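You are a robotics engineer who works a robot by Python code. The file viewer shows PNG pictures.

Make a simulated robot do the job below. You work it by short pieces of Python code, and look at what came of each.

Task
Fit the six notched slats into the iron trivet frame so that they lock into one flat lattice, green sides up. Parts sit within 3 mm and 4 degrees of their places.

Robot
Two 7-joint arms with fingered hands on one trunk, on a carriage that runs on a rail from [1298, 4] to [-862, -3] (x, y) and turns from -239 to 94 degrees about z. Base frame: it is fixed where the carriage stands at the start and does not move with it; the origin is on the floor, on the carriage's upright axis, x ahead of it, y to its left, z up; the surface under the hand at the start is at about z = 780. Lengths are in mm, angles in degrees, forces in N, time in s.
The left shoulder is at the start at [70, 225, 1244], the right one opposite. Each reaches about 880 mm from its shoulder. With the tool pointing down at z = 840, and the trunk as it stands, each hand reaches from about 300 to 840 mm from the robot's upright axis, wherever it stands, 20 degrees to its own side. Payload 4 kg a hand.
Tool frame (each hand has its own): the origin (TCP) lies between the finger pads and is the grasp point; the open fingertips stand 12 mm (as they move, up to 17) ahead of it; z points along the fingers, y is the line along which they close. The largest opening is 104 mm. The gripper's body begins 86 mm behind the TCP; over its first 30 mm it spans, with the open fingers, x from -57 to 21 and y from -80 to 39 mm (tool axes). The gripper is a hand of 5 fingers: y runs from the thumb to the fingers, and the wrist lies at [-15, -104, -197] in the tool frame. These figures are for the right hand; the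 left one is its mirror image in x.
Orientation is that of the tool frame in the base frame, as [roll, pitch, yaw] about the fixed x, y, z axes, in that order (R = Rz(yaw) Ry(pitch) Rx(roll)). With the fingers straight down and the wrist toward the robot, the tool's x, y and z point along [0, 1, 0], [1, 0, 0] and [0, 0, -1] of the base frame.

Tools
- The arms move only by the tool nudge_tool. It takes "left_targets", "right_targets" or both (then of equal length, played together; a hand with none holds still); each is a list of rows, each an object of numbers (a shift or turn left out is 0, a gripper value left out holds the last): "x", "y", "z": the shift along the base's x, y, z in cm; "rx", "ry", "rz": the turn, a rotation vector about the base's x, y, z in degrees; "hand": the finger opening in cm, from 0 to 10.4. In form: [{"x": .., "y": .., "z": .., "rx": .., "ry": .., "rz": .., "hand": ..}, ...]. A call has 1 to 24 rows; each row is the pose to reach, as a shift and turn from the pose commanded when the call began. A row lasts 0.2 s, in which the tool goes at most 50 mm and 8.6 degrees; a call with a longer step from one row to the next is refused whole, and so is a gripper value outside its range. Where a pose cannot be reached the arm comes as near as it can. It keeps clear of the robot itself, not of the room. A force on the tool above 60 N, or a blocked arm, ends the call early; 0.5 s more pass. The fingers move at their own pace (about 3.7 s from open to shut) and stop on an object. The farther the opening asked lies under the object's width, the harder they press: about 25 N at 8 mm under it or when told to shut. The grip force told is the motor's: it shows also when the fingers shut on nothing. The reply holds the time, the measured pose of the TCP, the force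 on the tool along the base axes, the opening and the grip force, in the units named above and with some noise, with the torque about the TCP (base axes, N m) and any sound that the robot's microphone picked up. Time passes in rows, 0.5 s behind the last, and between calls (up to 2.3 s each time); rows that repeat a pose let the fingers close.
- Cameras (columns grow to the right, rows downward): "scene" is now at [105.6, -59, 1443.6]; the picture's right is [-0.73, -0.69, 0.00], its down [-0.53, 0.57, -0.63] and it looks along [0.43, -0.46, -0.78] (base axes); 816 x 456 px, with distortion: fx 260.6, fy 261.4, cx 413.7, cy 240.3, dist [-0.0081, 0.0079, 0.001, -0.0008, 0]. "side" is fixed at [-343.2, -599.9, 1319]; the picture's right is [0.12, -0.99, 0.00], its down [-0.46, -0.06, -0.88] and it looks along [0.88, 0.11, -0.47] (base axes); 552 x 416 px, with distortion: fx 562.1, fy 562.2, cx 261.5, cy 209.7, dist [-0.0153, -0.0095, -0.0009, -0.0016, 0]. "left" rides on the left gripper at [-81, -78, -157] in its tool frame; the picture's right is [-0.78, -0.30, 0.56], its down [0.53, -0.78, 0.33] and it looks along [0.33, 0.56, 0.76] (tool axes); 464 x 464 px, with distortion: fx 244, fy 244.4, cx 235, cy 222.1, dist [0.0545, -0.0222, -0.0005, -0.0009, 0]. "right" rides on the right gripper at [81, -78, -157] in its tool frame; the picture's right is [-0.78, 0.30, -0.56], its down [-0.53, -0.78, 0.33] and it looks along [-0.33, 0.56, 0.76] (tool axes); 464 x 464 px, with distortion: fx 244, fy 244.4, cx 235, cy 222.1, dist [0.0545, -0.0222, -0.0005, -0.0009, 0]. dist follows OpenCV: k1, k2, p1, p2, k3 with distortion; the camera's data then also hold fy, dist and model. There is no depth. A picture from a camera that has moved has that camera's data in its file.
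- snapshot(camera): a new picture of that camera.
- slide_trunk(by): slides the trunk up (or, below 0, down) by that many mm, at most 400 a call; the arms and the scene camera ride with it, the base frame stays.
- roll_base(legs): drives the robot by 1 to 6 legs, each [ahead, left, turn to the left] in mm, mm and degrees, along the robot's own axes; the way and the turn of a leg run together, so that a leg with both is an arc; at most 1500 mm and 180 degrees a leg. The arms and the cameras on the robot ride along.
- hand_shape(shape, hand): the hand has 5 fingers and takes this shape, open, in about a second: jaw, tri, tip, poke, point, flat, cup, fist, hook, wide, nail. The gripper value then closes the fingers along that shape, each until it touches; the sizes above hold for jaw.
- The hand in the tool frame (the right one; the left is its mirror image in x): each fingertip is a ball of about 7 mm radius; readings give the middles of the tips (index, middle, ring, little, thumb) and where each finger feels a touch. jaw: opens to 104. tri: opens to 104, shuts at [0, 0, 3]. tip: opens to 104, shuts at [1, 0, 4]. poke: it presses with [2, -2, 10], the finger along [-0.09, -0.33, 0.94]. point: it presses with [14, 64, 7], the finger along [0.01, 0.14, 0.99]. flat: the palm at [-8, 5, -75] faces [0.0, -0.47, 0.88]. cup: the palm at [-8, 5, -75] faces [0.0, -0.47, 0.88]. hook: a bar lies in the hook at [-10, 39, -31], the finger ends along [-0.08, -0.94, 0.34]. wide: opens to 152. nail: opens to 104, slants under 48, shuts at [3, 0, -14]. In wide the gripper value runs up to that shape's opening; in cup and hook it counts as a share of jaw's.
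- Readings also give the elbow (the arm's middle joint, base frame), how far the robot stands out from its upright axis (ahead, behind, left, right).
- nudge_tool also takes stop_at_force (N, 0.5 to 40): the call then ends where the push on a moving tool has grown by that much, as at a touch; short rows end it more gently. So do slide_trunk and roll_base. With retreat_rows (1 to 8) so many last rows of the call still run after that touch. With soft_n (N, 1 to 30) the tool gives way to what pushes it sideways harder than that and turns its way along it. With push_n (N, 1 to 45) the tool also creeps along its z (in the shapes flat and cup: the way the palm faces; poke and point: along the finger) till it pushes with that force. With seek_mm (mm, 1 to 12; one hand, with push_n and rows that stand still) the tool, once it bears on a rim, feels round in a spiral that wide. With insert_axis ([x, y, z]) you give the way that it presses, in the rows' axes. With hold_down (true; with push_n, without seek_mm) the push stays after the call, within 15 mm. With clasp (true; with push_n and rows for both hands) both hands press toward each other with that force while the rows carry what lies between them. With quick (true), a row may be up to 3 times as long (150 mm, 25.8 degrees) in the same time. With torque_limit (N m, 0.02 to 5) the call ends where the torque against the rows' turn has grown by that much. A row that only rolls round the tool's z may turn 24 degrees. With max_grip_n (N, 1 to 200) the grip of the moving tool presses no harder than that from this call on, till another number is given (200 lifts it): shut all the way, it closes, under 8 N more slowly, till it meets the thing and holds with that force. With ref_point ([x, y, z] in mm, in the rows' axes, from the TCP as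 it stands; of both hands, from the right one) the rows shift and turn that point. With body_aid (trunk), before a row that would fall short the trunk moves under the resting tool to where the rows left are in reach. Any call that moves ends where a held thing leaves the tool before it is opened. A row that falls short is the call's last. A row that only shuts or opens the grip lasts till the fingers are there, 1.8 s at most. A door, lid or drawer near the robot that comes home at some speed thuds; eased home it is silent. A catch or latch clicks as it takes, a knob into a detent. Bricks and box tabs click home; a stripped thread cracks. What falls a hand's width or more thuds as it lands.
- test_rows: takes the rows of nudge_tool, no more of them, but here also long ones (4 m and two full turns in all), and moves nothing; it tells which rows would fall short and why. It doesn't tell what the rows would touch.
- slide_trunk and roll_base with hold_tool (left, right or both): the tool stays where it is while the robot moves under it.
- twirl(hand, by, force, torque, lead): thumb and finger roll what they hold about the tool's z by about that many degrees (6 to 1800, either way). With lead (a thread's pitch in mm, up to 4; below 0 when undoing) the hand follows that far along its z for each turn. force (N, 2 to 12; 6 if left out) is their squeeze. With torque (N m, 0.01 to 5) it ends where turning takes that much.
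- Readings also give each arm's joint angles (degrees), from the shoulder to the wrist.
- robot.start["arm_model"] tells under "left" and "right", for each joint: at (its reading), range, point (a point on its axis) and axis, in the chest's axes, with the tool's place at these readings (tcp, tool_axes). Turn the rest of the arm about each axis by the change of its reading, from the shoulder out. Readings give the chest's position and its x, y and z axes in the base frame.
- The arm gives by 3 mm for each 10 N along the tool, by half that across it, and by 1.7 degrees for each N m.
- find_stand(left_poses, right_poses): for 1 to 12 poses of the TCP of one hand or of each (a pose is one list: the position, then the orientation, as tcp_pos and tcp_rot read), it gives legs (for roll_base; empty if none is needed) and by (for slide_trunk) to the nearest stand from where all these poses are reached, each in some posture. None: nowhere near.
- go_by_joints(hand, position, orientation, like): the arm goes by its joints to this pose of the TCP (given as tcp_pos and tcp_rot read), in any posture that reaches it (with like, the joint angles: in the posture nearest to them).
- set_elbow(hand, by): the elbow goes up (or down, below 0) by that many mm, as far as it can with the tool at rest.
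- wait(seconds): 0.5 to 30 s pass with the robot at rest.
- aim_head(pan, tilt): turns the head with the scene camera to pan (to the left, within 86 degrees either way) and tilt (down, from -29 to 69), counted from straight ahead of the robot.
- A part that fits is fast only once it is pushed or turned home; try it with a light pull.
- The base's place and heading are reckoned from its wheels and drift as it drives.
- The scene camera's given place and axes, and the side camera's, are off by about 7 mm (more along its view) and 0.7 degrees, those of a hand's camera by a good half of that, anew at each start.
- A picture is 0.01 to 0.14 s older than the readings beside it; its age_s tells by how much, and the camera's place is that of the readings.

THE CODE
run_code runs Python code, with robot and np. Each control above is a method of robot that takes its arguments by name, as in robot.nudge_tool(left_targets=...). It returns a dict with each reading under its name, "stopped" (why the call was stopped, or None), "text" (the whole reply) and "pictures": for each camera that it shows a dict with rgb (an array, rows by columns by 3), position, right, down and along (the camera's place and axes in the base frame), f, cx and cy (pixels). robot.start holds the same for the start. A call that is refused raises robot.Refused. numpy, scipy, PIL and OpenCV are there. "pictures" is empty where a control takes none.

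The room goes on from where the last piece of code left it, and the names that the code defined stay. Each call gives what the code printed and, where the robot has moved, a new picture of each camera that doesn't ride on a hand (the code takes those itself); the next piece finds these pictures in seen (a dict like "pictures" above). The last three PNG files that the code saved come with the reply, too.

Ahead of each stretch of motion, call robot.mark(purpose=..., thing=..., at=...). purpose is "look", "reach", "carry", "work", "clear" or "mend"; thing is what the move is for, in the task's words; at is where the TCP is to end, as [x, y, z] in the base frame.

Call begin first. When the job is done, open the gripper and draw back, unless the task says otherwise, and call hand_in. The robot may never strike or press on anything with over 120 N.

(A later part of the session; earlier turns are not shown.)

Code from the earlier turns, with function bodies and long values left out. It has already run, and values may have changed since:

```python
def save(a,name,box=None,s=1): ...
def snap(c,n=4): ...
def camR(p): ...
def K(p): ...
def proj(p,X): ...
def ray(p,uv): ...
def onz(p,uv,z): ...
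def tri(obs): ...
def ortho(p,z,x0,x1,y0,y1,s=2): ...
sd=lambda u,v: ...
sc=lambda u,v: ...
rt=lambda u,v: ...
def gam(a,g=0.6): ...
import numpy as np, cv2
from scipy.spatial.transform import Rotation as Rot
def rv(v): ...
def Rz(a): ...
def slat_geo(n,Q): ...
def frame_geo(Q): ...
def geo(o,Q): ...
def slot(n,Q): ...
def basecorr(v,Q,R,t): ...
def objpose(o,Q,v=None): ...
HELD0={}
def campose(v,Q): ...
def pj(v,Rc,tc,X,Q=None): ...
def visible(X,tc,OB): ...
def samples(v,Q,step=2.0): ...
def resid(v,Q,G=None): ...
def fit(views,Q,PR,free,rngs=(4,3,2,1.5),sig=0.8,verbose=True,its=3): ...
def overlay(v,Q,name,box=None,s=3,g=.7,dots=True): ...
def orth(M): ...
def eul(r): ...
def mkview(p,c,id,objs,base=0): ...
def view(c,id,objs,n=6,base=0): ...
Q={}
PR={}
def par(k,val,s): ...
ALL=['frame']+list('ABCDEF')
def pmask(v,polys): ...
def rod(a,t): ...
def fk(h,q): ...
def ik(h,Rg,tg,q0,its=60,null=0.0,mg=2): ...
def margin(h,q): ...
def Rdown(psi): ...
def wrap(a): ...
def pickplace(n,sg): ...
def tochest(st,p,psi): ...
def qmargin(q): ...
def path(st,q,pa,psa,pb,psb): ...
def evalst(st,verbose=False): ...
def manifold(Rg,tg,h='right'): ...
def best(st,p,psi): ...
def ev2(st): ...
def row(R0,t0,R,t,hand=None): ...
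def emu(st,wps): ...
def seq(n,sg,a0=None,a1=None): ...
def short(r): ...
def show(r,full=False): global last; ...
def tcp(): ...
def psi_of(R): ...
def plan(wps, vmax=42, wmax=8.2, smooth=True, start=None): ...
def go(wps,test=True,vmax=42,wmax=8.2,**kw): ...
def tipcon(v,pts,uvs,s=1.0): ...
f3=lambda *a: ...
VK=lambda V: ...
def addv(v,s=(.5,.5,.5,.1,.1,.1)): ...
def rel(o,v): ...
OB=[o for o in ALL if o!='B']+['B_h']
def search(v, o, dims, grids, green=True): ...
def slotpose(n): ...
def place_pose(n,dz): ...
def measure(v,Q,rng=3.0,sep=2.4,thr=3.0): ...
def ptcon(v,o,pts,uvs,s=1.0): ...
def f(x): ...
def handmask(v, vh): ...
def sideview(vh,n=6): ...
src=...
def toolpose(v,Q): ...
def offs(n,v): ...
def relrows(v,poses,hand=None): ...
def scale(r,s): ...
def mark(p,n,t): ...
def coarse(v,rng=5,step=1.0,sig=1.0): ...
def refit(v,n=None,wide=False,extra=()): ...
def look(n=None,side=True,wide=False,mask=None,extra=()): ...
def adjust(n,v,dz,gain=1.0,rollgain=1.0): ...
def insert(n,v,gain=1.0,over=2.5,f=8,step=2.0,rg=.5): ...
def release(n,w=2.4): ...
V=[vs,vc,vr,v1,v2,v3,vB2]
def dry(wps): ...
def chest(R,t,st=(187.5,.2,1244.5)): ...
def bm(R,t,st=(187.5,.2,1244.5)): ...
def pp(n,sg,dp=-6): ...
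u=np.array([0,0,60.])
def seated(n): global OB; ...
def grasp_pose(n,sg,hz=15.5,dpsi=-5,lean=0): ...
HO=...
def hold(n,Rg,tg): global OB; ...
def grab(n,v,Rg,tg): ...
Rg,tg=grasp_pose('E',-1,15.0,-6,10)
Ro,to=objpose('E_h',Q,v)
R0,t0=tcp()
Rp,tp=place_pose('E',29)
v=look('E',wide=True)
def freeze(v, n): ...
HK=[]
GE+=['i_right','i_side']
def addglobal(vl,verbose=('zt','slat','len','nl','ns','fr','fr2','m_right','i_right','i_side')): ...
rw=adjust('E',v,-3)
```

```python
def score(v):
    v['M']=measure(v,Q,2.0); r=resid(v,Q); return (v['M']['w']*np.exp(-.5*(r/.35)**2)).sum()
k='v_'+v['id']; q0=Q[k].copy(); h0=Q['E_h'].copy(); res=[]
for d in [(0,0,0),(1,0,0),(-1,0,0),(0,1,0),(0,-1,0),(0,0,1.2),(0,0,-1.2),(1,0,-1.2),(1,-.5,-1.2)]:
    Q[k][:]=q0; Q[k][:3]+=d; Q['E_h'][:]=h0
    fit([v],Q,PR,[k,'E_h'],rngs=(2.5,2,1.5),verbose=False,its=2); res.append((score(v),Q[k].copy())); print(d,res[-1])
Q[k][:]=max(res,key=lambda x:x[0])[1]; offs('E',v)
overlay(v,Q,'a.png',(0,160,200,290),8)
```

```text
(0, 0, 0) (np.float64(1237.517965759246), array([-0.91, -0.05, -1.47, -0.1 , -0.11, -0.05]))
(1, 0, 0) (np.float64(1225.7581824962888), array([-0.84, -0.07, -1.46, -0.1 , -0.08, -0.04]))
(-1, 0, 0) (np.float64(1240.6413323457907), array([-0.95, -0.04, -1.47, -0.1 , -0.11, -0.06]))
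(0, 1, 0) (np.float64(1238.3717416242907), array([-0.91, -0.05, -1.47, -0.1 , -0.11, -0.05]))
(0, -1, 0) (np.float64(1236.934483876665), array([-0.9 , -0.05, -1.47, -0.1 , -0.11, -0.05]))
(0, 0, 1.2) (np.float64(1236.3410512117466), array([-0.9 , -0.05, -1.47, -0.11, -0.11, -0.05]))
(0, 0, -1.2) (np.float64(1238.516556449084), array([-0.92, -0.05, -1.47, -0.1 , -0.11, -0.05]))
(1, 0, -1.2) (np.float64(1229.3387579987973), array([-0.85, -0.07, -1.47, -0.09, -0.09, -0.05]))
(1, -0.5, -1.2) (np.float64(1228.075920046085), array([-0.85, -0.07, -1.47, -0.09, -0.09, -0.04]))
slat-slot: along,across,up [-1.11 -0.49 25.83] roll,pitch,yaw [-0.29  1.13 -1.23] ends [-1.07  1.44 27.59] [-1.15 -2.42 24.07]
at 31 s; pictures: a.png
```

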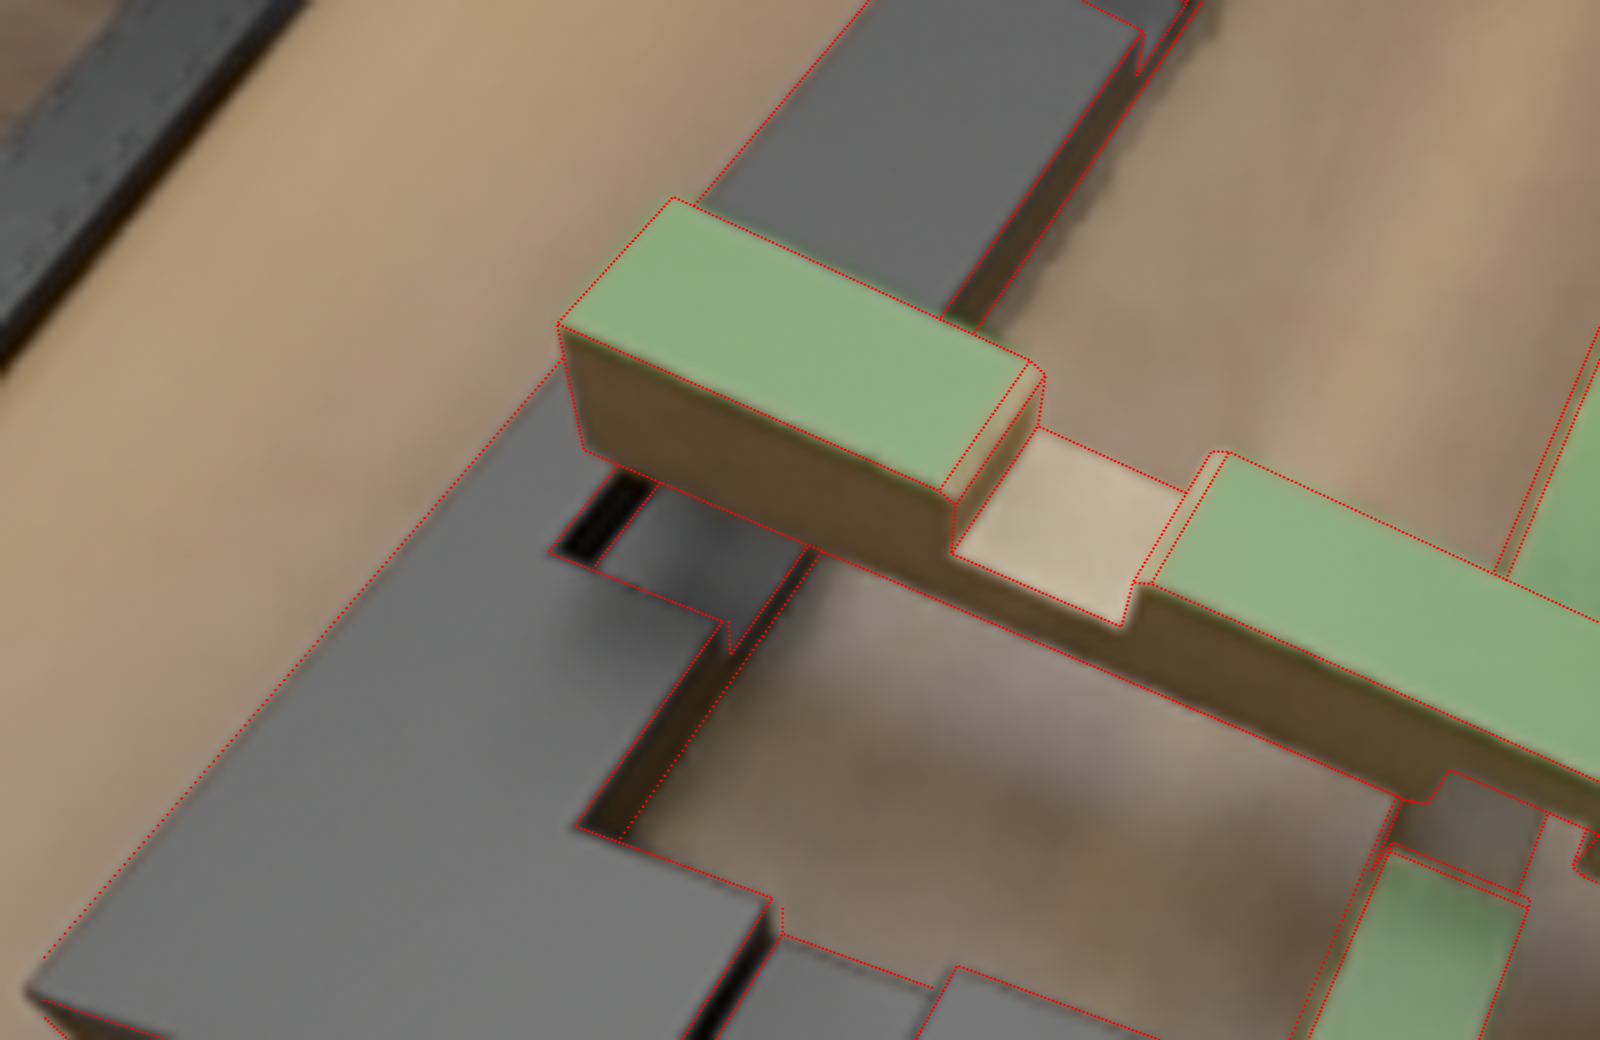

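```python
def lower(n,v,dz,gain=1.0,rollgain=.7,f=4):
    d,a=offs(n,v); rw=adjust(n,v,d[2],gain,rollgain); rows=[]; D=d[2]-dz
    zs=np.r_[min(1.5,D/3),np.linspace(min(3,D*.6),D,max(2,int(D/3.5)))]
    for z in zs: q=dict(rw); q['z']-=z/10; rows.append(q)
    r=robot.nudge_tool(right_targets=rows,stop_at_force=f); show(r)
refit(v,'E'); lower('E',v,11.5); v=look('E'); print(toolpose(v,Q)[1]); overlay(v,Q,'a.png',(0,80,330,400),4)
```

```text
r15:n1833/0.28 r15s:n1160/0.24
v_r15 [-0.92 -0.04 -1.47 -0.11 -0.11 -0.05] +- [0.04 0.06 0.11 0.05 0.04 0.02]
E_h [18.42 -1.46 16.52  2.37 -1.56  4.62] +- [0.08 0.16 0.29 0.27 0.22 0.14]
slat-slot: along,across,up [-1.11 -0.47 25.91] roll,pitch,yaw [-0.27  1.27 -1.29] ends [-1.07  1.56 27.89] [-1.16 -2.49 23.93]
slat-slot: along,across,up [-1.11 -0.47 25.91] roll,pitch,yaw [-0.27  1.27 -1.29] ends [-1.07  1.56 27.89] [-1.16 -2.49 23.93]
slat-slot: along,across,up [-1.11 -0.47 25.91] roll,pitch,yaw [-0.27  1.27 -1.29] ends [-1.07  1.56 27.89] [-1.16 -2.49 23.93]
  cmd {'x': 0.015, 'y': 0.081, 'z': -0.047, 'rx': 1.278, 'ry': 0.029, 'rz': 1.288}
stopped: None time_s=32.8 tcp_pos=[458.4, -452.1, 812.6] tcp_rot=[177.2, -11.2, 81.4] contact_force=[0.2, -0.8, 0.3] torque=[-0.01, 0.0, 0.0] grip_width=10.2 grip_force=24.6 joint angles=[77.9, 110.4, -136.8, 119.3, 144.4, 12.5, -56.4]
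    {'right_fingertips': [[8.1, 9.7, 3.6], [-9.5, 11.5, 3.4], [-24.8, -3.4, -65.7], [-36.2, -4.7, -71.2], [-0.5, -12.3, 1.9]], 'right_touch': [[8.0, 5.6, 3.9], [-8.9, 7.1, 3.2], None, None, [0.9, -7.3, 2.0]], "right joints allow a turn about the tool's z of": [20.0, -110.0]}
r16:n1868/0.29 r16s:n1126/0.24
v_r16 [-0.44 -0.22 -1.85 -0.13 -0.23 -0.1 ] +- [0.04 0.04 0.1  0.05 0.03 0.02]
E_h [18.41 -1.53 16.6   2.53 -1.55  4.57] +- [0.08 0.17 0.3  0.3  0.24 0.16]
slat-slot: along,across,up [-0.56  0.14 10.25] roll,pitch,yaw [ 0.34  0.34 -0.15] ends [-0.55  0.37 10.79] [-0.56 -0.09  9.72]
[ 459.22 -451.7   810.76]
at 33 s; pictures: scene, side, a.png
```

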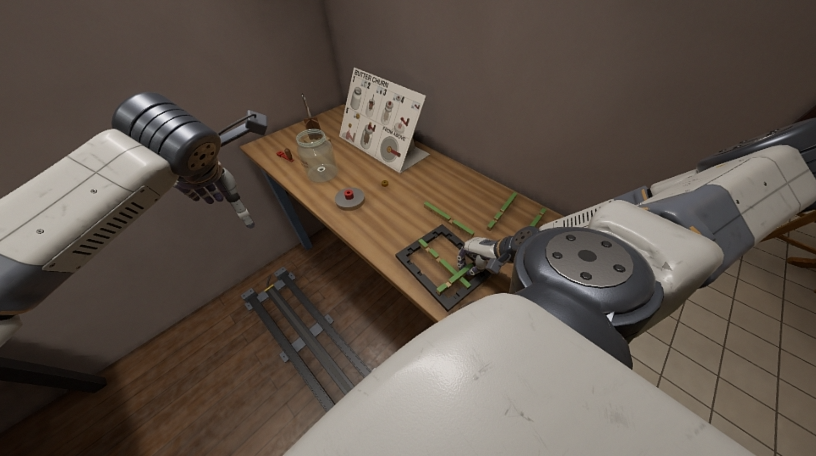

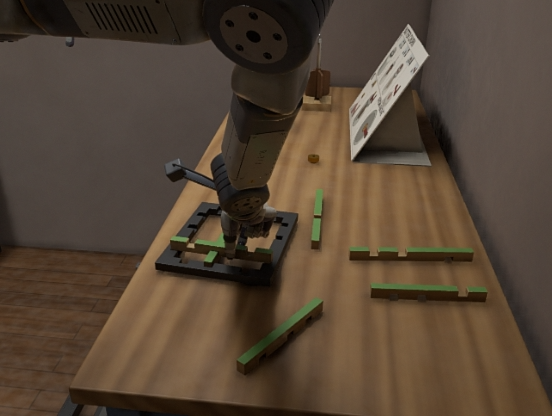

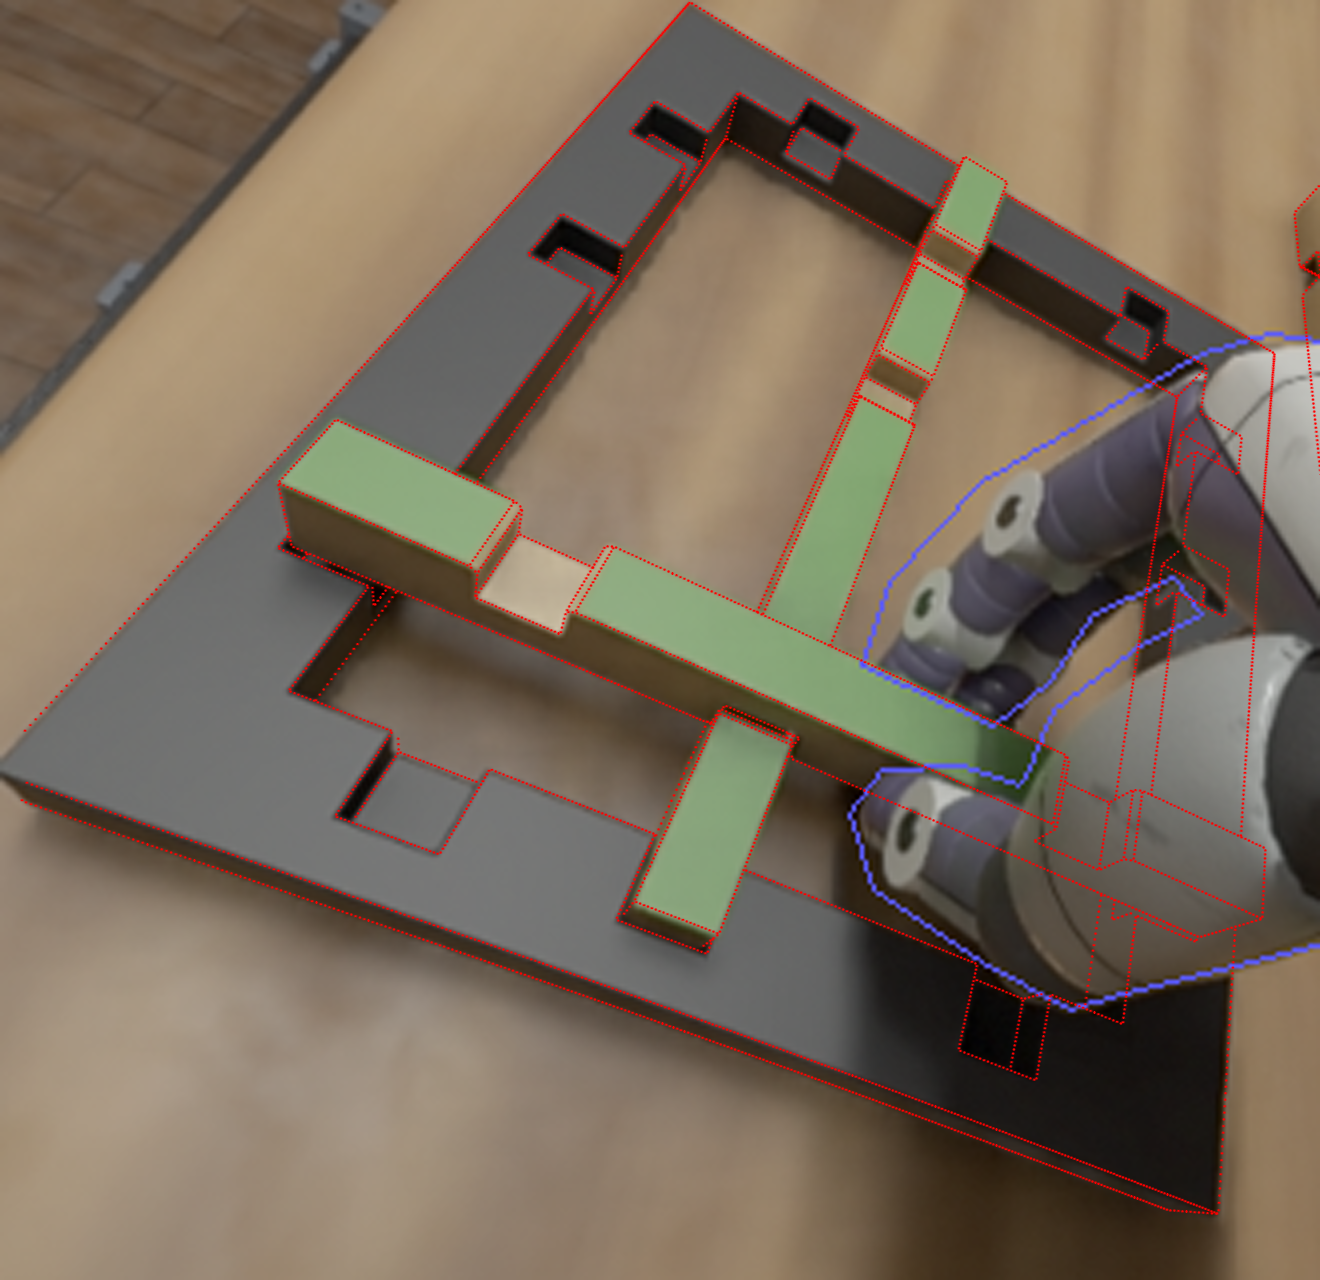

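```python
insert('E',v,gain=.7,rg=0,over=3,f=10); v=look('E'); print(toolpose(v,Q)[1]); overlay(v,Q,'a.png',(0,60,330,400),4); overlay(v['side'],Q,'b.png',(145,170,330,295),8,dots=False)
```

```text
slat-slot: along,across,up [-0.56  0.14 10.25] roll,pitch,yaw [ 0.34  0.34 -0.15] ends [-0.55  0.37 10.79] [-0.56 -0.09  9.72]
stopped: None time_s=34.8 tcp_pos=[458.8, -451.4, 800.8] tcp_rot=[176.9, -11.1, 81.5] contact_force=[-1.2, -0.6, 6.5] torque=[0.01, 0.0, -0.01] grip_width=10.3 grip_force=25.5 joint angles=[70.3, 105.7, -134.0, 117.7, 129.1, 16.9, -38.2]
    {'right_fingertips': [[8.1, 9.7, 3.6], [-9.5, 11.5, 3.4], [-24.8, -3.4, -65.7], [-36.2, -4.7, -71.2], [-0.5, -12.3, 1.9]], 'right_touch': [[7.8, 5.7, 3.3], [-8.3, 7.1, 2.9], None, None, [-0.1, -8.0, 2.0]], "right joints allow a turn about the tool's z of": [30.0, 0.0]}
r17:n1898/0.32 r17s:n1100/0.22
v_r17 [-0.69 -0.13 -1.96 -0.19 -0.24 -0.17] +- [0.04 0.04 0.09 0.04 0.03 0.02]
E_h [18.46 -1.68 15.83  2.6  -1.67  4.62] +- [0.08 0.19 0.36 0.31 0.28 0.17]
slat-slot: along,across,up [-0.1   0.85  0.5 ] roll,pitch,yaw [ 0.22  0.56 -0.26] ends [-0.1   1.25  1.39] [-0.11  0.45 -0.38]
[ 458.71 -451.06  800.29]
at 35 s; pictures: scene, side, a.png, b.png
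```

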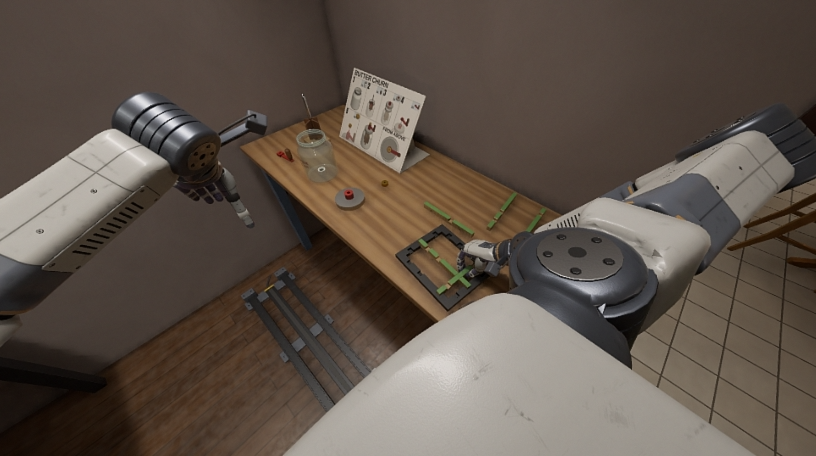

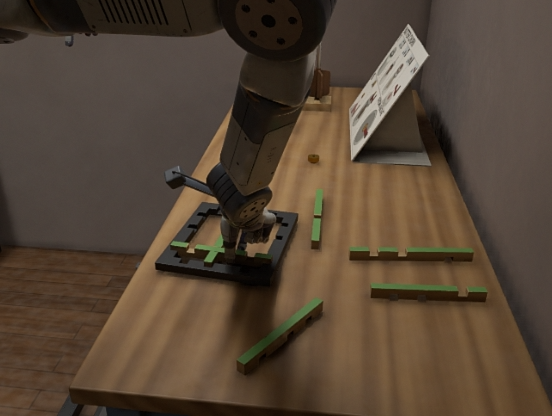

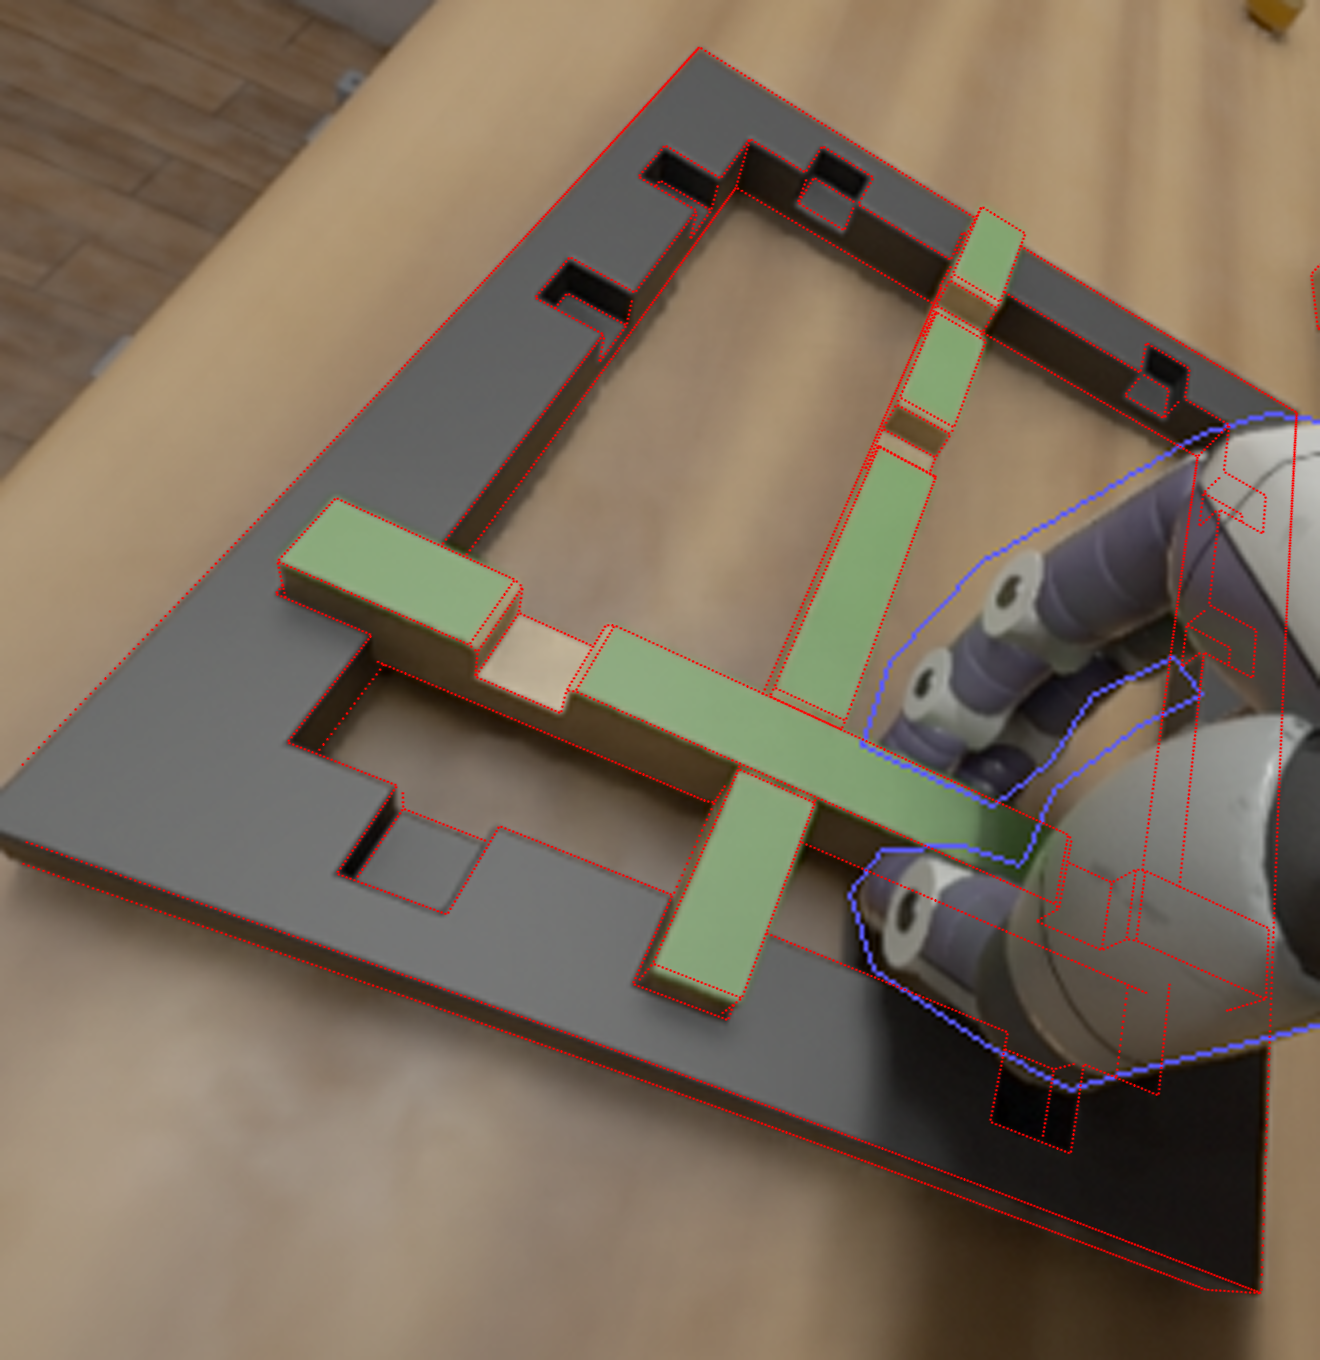

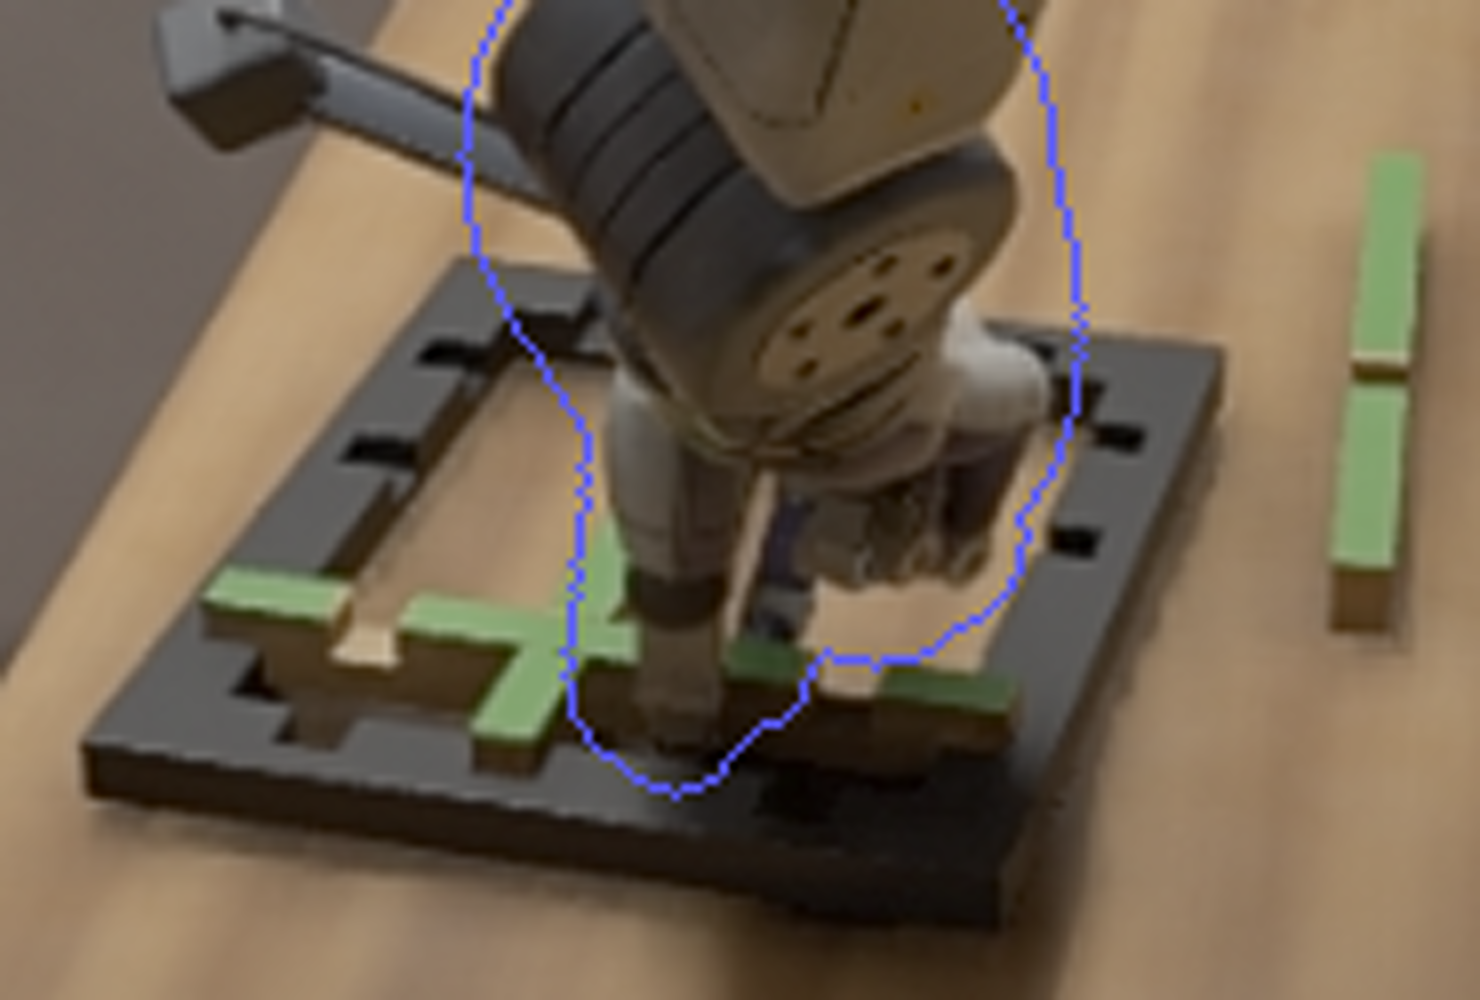

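```python
v['M']=measure(v,Q,3.0); r_=resid(v,Q); M=v['M']
for oi,o in enumerate(v['objs']):
    E=geo(o,Q)[0]
    for e in np.unique(M['ei'][M['oi']==oi]):
        k=(M['oi']==oi)&(M['ei']==e)
        if k.sum()>9 and abs(np.median(r_[k]))>.3: print(o,E[e].round(1).tolist(),k.sum(),np.percentile(r_[k],[20,50,80]),M['N'][k].mean(0))
R0,t0=tcp()
for ln in(0,-10,10):
    (Ra,ta),(Rb,tb)=pp('C',-1,-3); L=rv([0,ln,0]); print(ln,bm(Ra@L,ta),bm(Rb@L,tb))
    print(dry([(R0,t0+u,None),(Ra@L,ta+u,None),(Ra@L,ta-[0,0,5],None)]),dry([(R0,t0+u,None),(Ra@L,ta+u,None),(Ra@L,ta,None),(Ra@L,ta+u,None),(Rb@L,tb+u,None),(Rb@L,tb-[0,0,5],None)]))
```

```text
frame [[-74.2, 76.5, 14.9], [-74.2, 91.0, 14.9]] 14 [0.37 0.43 0.47] [ 0.39 -0.92]
frame [[-58.7, 76.5, 14.9], [8.1, 76.5, 14.9]] 40 [0.3  0.33 0.35] [0.79 0.61]
frame [[23.7, 91.0, 14.9], [23.7, 76.5, 14.9]] 10 [-0.66 -0.59 -0.55] [-0.48  0.88]
frame [[23.7, 76.5, 14.9], [58.6, 76.5, 14.9]] 12 [0.32 0.35 0.38] [0.8 0.6]
frame [[-109.2, 1.5, 14.9], [-109.2, 17.0, 14.9]] 13 [0.95 1.02 1.06] [ 0.35 -0.93]
frame [[-109.2, 17.0, 14.9], [-94.7, 17.0, 14.9]] 10 [0.28 0.34 0.4 ] [0.91 0.41]
frame [[-109.2, 45.2, 14.9], [-109.2, 60.8, 14.9]] 16 [1.1  1.24 1.31] [ 0.35 -0.94]
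frame [[-109.2, 60.8, 14.9], [-94.7, 60.8, 14.9]] 15 [0.38 0.39 0.45] [0.83 0.56]
frame [[-94.7, 46.1, 5.8], [-94.7, 59.9, 5.8]] 13 [0.27 0.32 0.39] [ 0.36 -0.93]
frame [[-94.7, 60.8, 14.9], [-94.7, 76.5, 14.9]] 15 [-0.1   0.48  1.02] [ 0.37 -0.93]
frame [[94.7, -76.5, 0.0], [94.7, 76.5, 0.0]] 71 [-0.69 -0.54 -0.35] [ 0.5  -0.86]
A [[-108.1, -7.0, 19.0], [7.4, -7.0, 19.0]] 31 [-0.75 -0.56 -0.4 ] [-0.99  0.16]
A [[57.8, -7.0, 0.0], [-57.9, -7.0, 0.0]] 11 [0.33 0.53 0.61] [ 0.99 -0.12]
B_in [[-108.1, 7.0, 19.0], [-74.9, 7.0, 19.0]] 33 [-0.53 -0.37 -0.25] [0.92 0.4 ]
B_in [[-108.1, -7.0, 19.0], [-108.1, 7.0, 19.0]] 13 [1.51 1.55 1.64] [ 0.36 -0.93]
B_in [[-57.9, -7.0, 19.0], [-57.9, 7.0, 19.0]] 11 [0.28 0.32 0.45] [ 0.42 -0.91]
E_h [[45.9, -7.0, 9.5], [60.1, -7.0, 9.5]] 11 [0.28 0.33 0.41] [ 0.41 -0.91]
0 (21, array([  52.,   49.,  121.,   36.,  -38.,  -79., -108.])) (12, array([ -6., -11.,  18., 120., -45., -99.,  68.]))
(12, 'ok') (27, 'ok')
-10 (38, array([ 13.,  38.,  69.,  53.,  35., -77., -84.])) (14, array([  59.,   63., -100.,  114.,   55., -101.,  157.]))
(12, 'ok') (27, 'ok')
10 None (18, array([-15.,  -2.,  11., 124., -36., -97.,  84.]))
(12, 'row 11, 12 (row 11: the arm is stretched; short by 21.0 mm and 0.0 degrees; the last pose is in reach with the trunk moved by -50.0 mm; with body_aid the robot looks for a place from which the rows are in reach)') (27, 'row 10 (row 10: the arm is stretched; short by 17.0 mm and 0.0 degrees; another posture of the arm reaches the last pose; with body_aid the robot looks for a place from which the rows are in reach)')
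at 35 s; pictures: scene, side
```

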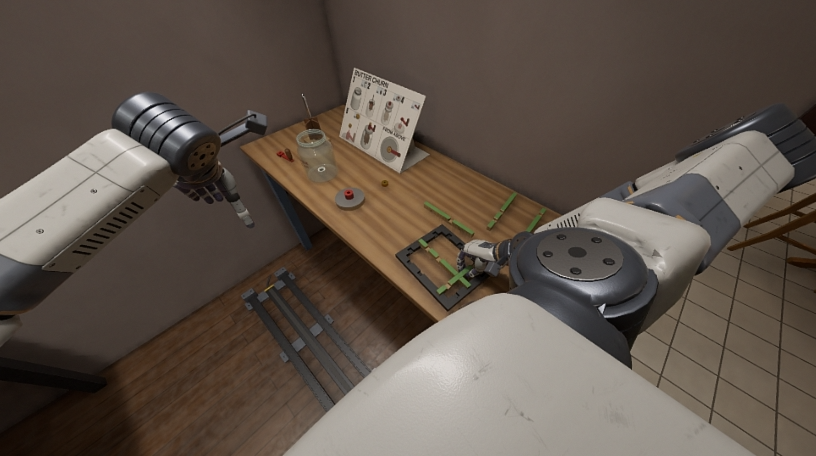

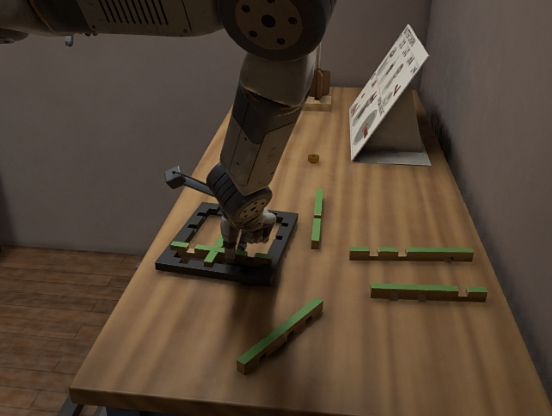

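```python
src=src.replace("    wgt=np.clip(G[i,j]/15,.3,1)*np.where(chroma,.5,1)\n","""    wgt=np.clip(G[i,j]/15,.3,1)*np.where(chroma,.5,1)
    for oi,o in enumerate(v['objs']):
        if o.startswith('frame'):
            E=geo(o,Q)[0]; low=(np.arange(len(E))<12)|(E[:,:,2].max(1)<.1); k=S[:,0]==oi; wgt[k]*=np.where(low[S[k,1].astype(int)],.06,1)
"""); open('vm.py','w').write(src); exec(src)
vE=v; refit(v,'E')
release('E',2.0)
Rg,tg=grasp_pose('C',-1,15.5,-3,-5); R0,t0=tcp(); mark('reach','C',tg)
r=go([(R0,t0+[0,0,20],None),(R0,t0+[0,0,50],3.4),(Rg,tg+[0,0,65],3.4),(Rg,tg+[0,0,18],3.4)])
w=dict(vE); w['objs']=list(OB); addglobal([w])
v=look(None,mask=HO); overlay(v,Q,'a.png',None,3); overlay(v['side'],Q,'b.png',(145,170,330,295),8)
```

```text
r17:n1901/0.36 r17s:n1100/0.23
v_r17 [-0.44 -0.19 -2.32 -0.24 -0.36 -0.18] +- [0.08 0.04 0.18 0.06 0.06 0.03]
E_h [18.44 -1.79 15.55  2.57 -1.73  4.65] +- [0.08 0.2  0.4  0.31 0.28 0.17]
slat-slot: along,across,up [-0.2   0.68  0.39] roll,pitch,yaw [ 0.07  0.65 -0.31] ends [-0.19  1.17  1.42] [-0.21  0.19 -0.63]
stopped: None time_s=36.8 tcp_pos=[459.3, -451.7, 801.2] tcp_rot=[177.1, -11.2, 81.5] contact_force=[-0.1, -0.3, -0.9] torque=[-0.05, 0.02, 0.0] grip_width=19.9 grip_force=0.0 joint angles=[69.9, 105.8, -133.5, 117.8, 129.8, 16.7, -38.8]
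    {'right_mean force': [0.15, -0.38, 0.51], 'right_fingertips': [[7.9, 17.0, 3.9], [-8.4, 16.2, 4.3], [-25.4, -5.8, -60.5], [-37.0, -7.2, -66.9], [-0.4, -17.8, 3.2]], "right joints allow a turn about the tool's z of": [30.0, 0.0]}
stopped: None time_s=41.0 tcp_pos=[525.2, -768.6, 815.2] tcp_rot=[179.6, 4.5, 94.0] contact_force=[0.4, -1.6, 0.6] torque=[0.0, -0.01, 0.04] grip_width=33.2 grip_force=0.1 joint angles=[-10.2, 84.5, -37.1, 48.0, -8.1, 37.2, 86.3]
    {'right_fingertips': [[8.1, 24.0, 4.7], [-8.5, 24.3, 3.6], [-24.9, -7.5, -55.4], [-35.9, -8.4, -62.3], [-1.5, -24.4, 2.4]], "right joints allow a turn about the tool's z of": [30.0, -20.0]}
   pose err [ 2.27 -0.27 -1.01] [ 0.5  -0.3   0.29]
s0:n1473/0.17 c0:n408/0.13 r0:n972/0.22 r1:n1081/0.20 r2:n759/0.16 r3:n698/0.19 r12:n1712/0.18 r13:n442/0.15 r15:n1853/0.18 r15s:n1159/0.18 r17:n1917/0.24
zt [781.06] +- [1.01]
slat [13.86 19.24 14.26  1.35  1.05] +- [0.04 0.09 0.16 0.1  0.37]
len [215.7  179.13] +- [0.54 0.47]
nl [-66.08  15.91  65.97] +- [0.17 0.1  0.2 ]
ns [-52.93   9.15  52.75] +- [0.15 0.09 0.14]
fr [117.29  99.71  93.89  76.26 107.92  89.76] +- [0.29 0.26 0.23 0.19 0.27 0.23]
fr2 [17.69  8.54 13.84  0.82] +- [0.25 0.26 0.11 0.05]
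m_right [ 0.22  1.78 10.94 -0.18  0.01  0.03] +- [0.53 0.56 1.11 0.1  0.1  0.11]
i_right [-0.07 -0.21 -0.54] +- [0.18 0.33 0.34]
i_side [ 0.04 -0.02  0.08] +- [0.26 0.67 0.69]
B_in [ 0.05 -0.16  0.    0.22 -0.02 -0.09] +- [0.1  0.1  0.13 0.23 0.06 0.04]
E_in [-0.11  0.09 -0.11 -0.02  0.02  0.01] +- [0.1  0.12 0.18 0.27 0.09 0.07]
r18:n886/0.21 r18s:n1279/0.20
v_r18 [-0.8   0.8   0.9  -0.07  0.16 -0.02] +- [0.07 0.09 0.13 0.08 0.07 0.03]
at 41 s; pictures: scene, side, a.png, b.png
```

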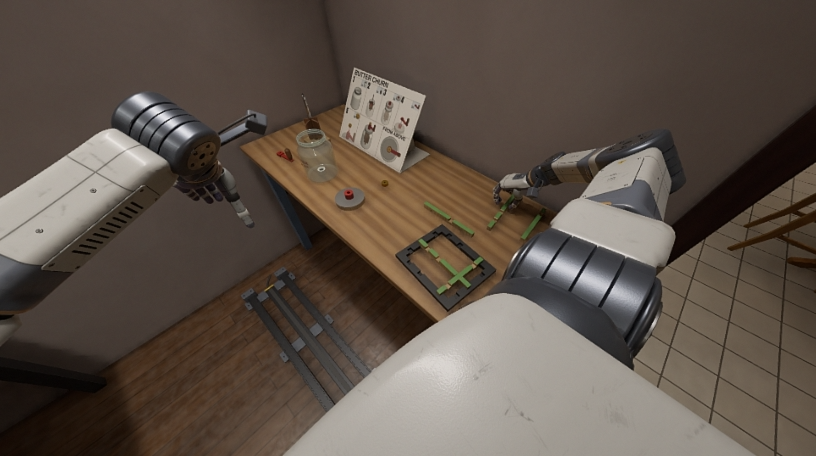

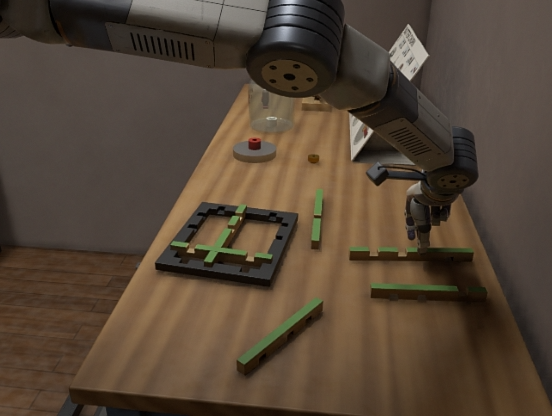

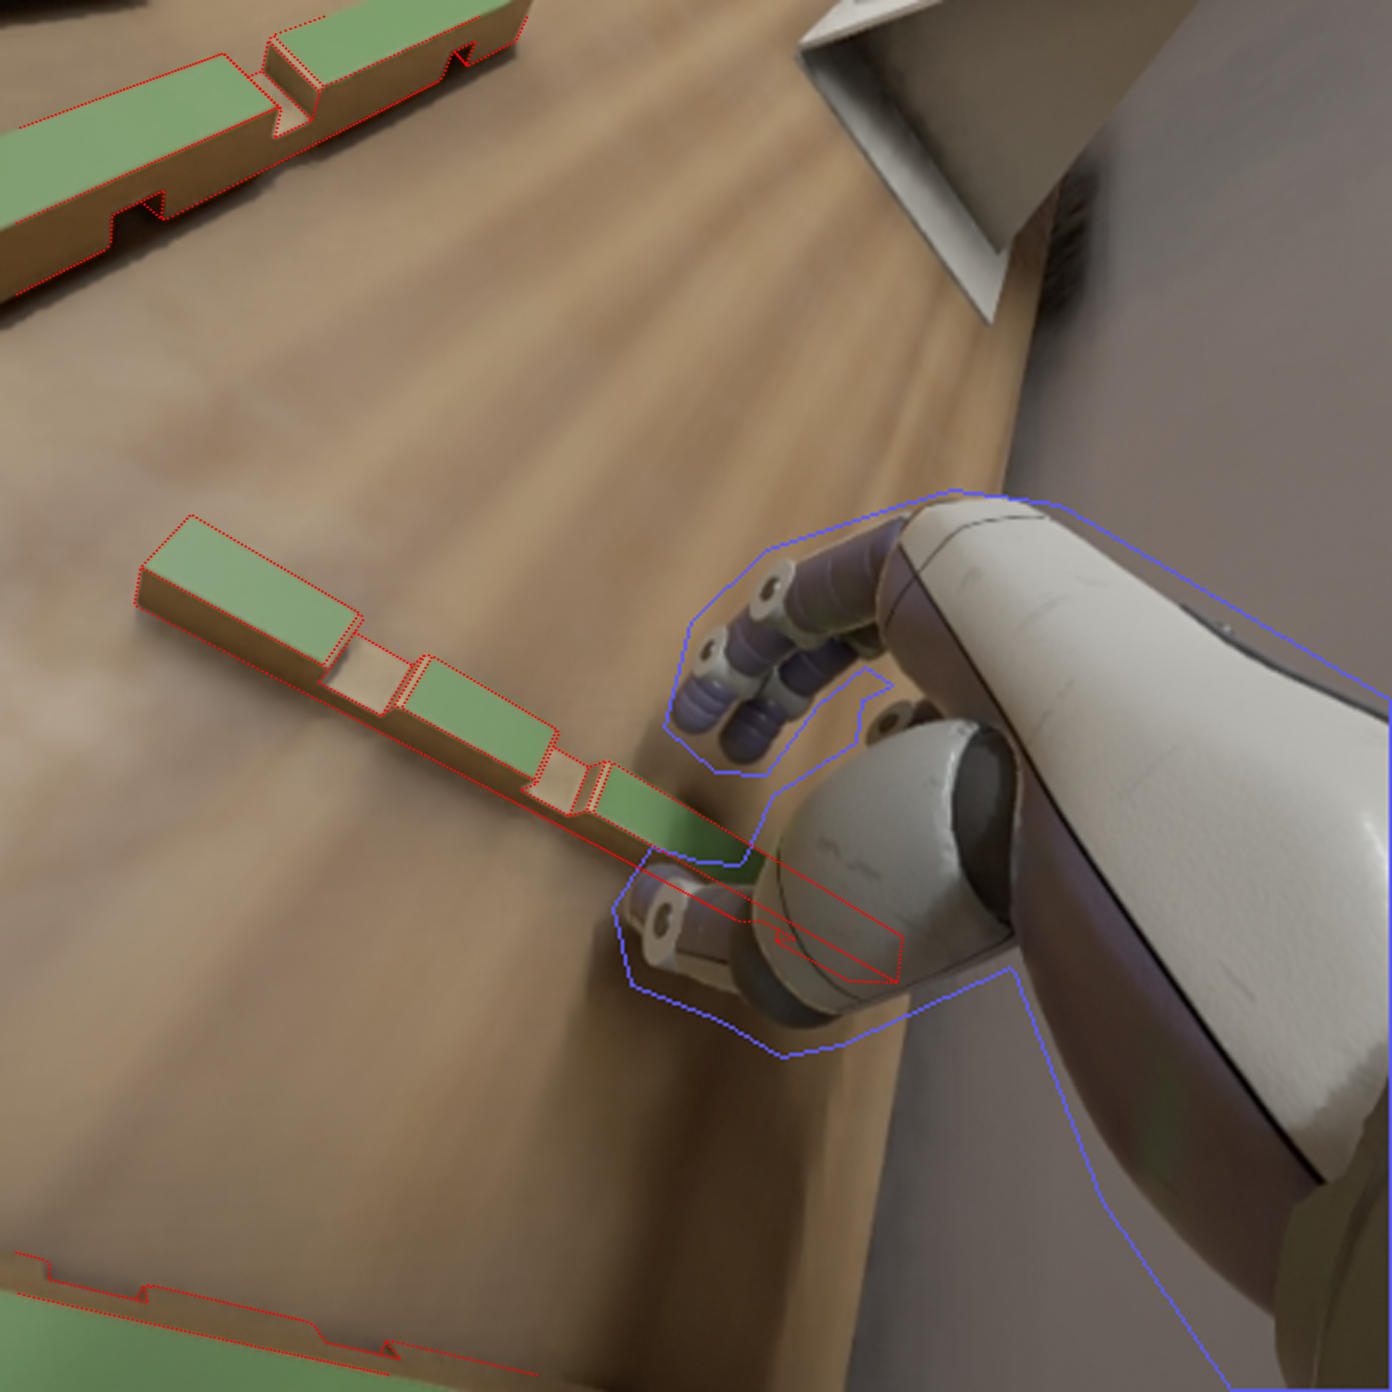

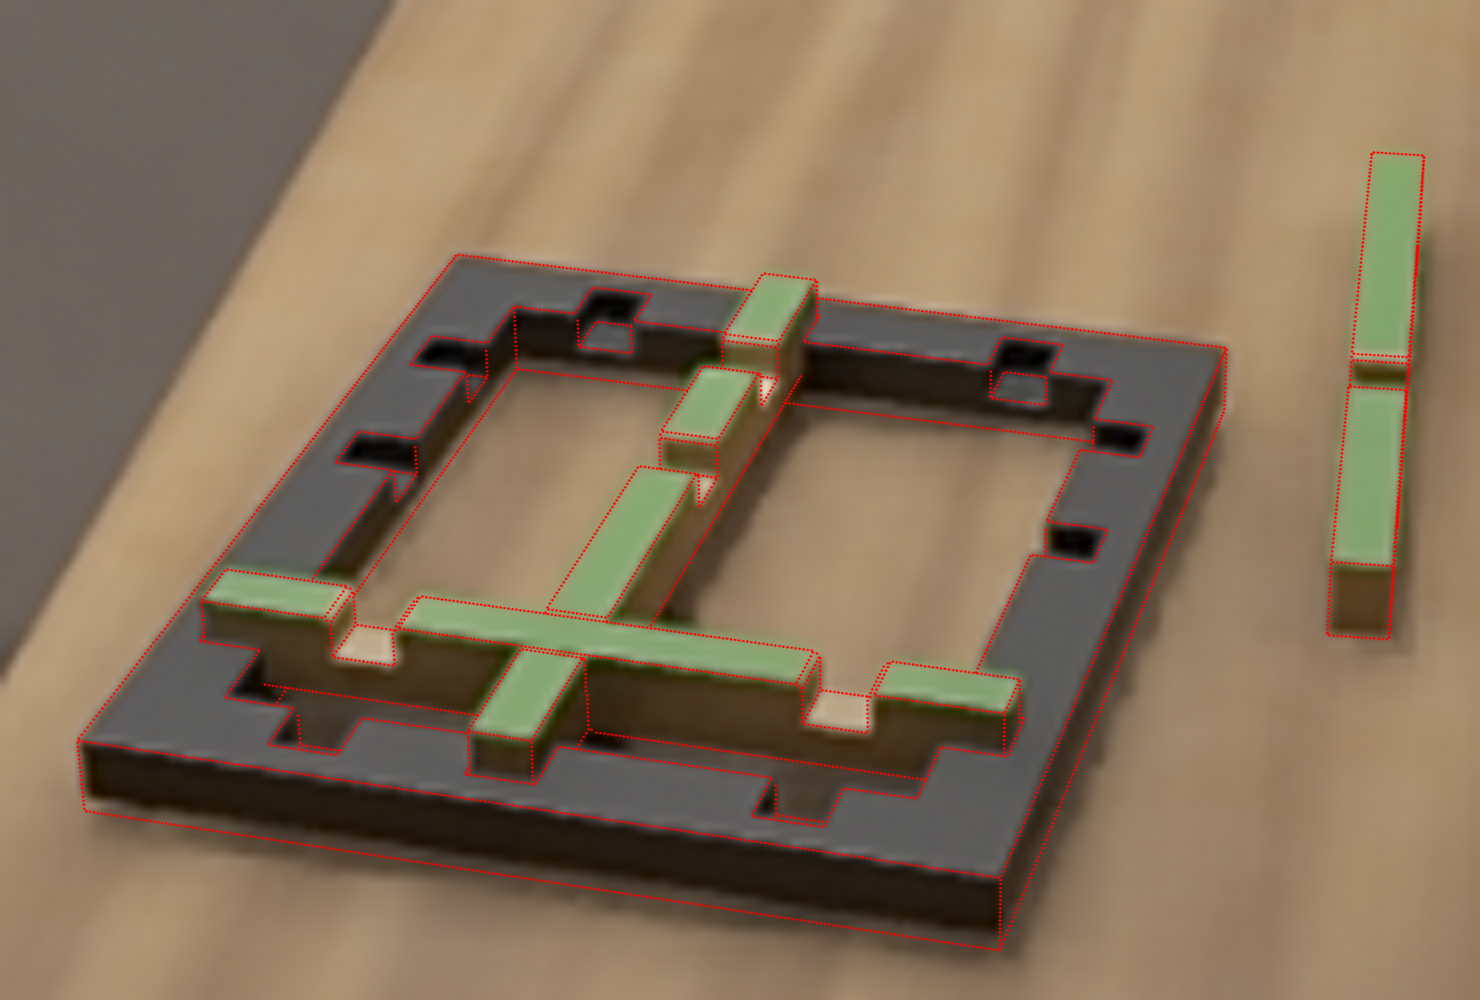

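```python
src=src.replace("hf,hp,pw,c=Q['fr2'];","hf,hp,pw,c,zb=Q['fr2'];").replace("    return np.array(E,float),np.array(B,float)\ndef geo","    E=np.array(E,float);B=np.array(B,float); E[:,:,2]=np.maximum(E[:,:,2],zb); B[:,2]=zb\n    return E,B\ndef geo").replace("(E[:,:,2].max(1)<.1)","(E[:,:,2].max(1)<Q['fr2'][4]+.1)").replace(",.06,1)",",.3,1)")
open('vm.py','w').write(src); exec(src)
par('fr2',[18,8.8,14.2,.85,3.7],[3,3,1,.5,3])
addglobal([v]); addglobal([]); refit(v)
Rg,tg=grasp_pose('C',-1,15.5,-3,-5); R0,t0=tcp()
(Ra,ta),(Rb,tb)=pp('C',-1,-3); L=rv([0,-5,0])
print(dry([(Rg,tg,None),(Rg,tg+u,None),(Rb@L,tb+u,None),(Rb@L,tb-[0,0,2],None)]))
```

```text
s0:n1449/0.13 c0:n310/0.09 r0:n951/0.13 r1:n1045/0.16 r2:n760/0.15 r3:n692/0.22 r12:n1743/0.23 r13:n441/0.15 r15:n1844/0.27 r15s:n1148/0.15 r17:n1903/0.27 r18:n889/0.16
zt [781.06] +- [0.97]
slat [13.84 19.33 14.39  1.29  1.13] +- [0.04 0.08 0.14 0.09 0.35]
len [215.59 179.18] +- [0.47 0.43]
nl [-66.08  15.93  66.04] +- [0.15 0.09 0.17]
ns [-52.87   9.17  52.75] +- [0.14 0.09 0.13]
fr [117.46  99.7   93.91  76.24 107.96  89.78] +- [0.26 0.22 0.21 0.17 0.24 0.2 ]
fr2 [18.28  9.11 13.84  0.81  3.86] +- [0.24 0.26 0.11 0.05 0.27]
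m_right [ 0.14  1.62 10.31 -0.19 -0.   -0.  ] +- [0.51 0.52 1.01 0.09 0.09 0.1 ]
i_right [ 0.06 -0.24 -0.54] +- [0.16 0.29 0.3 ]
i_side [ 0.05 -0.05  0.1 ] +- [0.25 0.66 0.69]
B_in [-0.04 -0.14 -0.04  0.25  0.01 -0.08] +- [0.09 0.1  0.13 0.22 0.06 0.04]
E_in [-0.14  0.09 -0.11 -0.1   0.03  0.02] +- [0.1  0.12 0.18 0.27 0.09 0.07]
s0:n1448/0.13 c0:n310/0.09 r0:n951/0.13 r1:n1044/0.14 r2:n760/0.15 r3:n691/0.22 r12:n1743/0.23 r13:n441/0.15 r15:n1842/0.25 r15s:n1147/0.15 r17:n1900/0.24 r18:n889/0.16
zt [781.1] +- [0.97]
slat [13.84 19.33 14.39  1.29  1.14] +- [0.04 0.08 0.14 0.09 0.36]
len [215.55 179.18] +- [0.47 0.43]
nl [-66.09  15.92  66.03] +- [0.15 0.09 0.17]
ns [-52.88   9.17  52.75] +- [0.14 0.09 0.13]
fr [117.58  99.7   93.91  76.23 107.94  89.77] +- [0.26 0.22 0.21 0.17 0.24 0.2 ]
fr2 [18.26  9.1  13.83  0.82  3.92] +- [0.24 0.26 0.11 0.05 0.27]
m_right [ 0.1   1.66 10.31 -0.21  0.   -0.  ] +- [0.51 0.52 1.01 0.09 0.09 0.1 ]
i_right [ 0.07 -0.29 -0.42] +- [0.16 0.29 0.3 ]
i_side [ 0.06 -0.06  0.1 ] +- [0.25 0.66 0.69]
B_in [-0.02 -0.14 -0.04  0.27  0.   -0.08] +- [0.09 0.1  0.13 0.23 0.06 0.04]
E_in [-0.14  0.09 -0.11 -0.1   0.03  0.02] +- [0.1  0.12 0.18 0.27 0.09 0.07]
r18:n889/0.17 r18s:n1273/0.15
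v_r18 [-0.54  0.39  0.83 -0.03  0.05 -0.02] +- [0.06 0.08 0.12 0.07 0.06 0.03]
(17, 'ok')
at 41 s; pictures: scene, side
```

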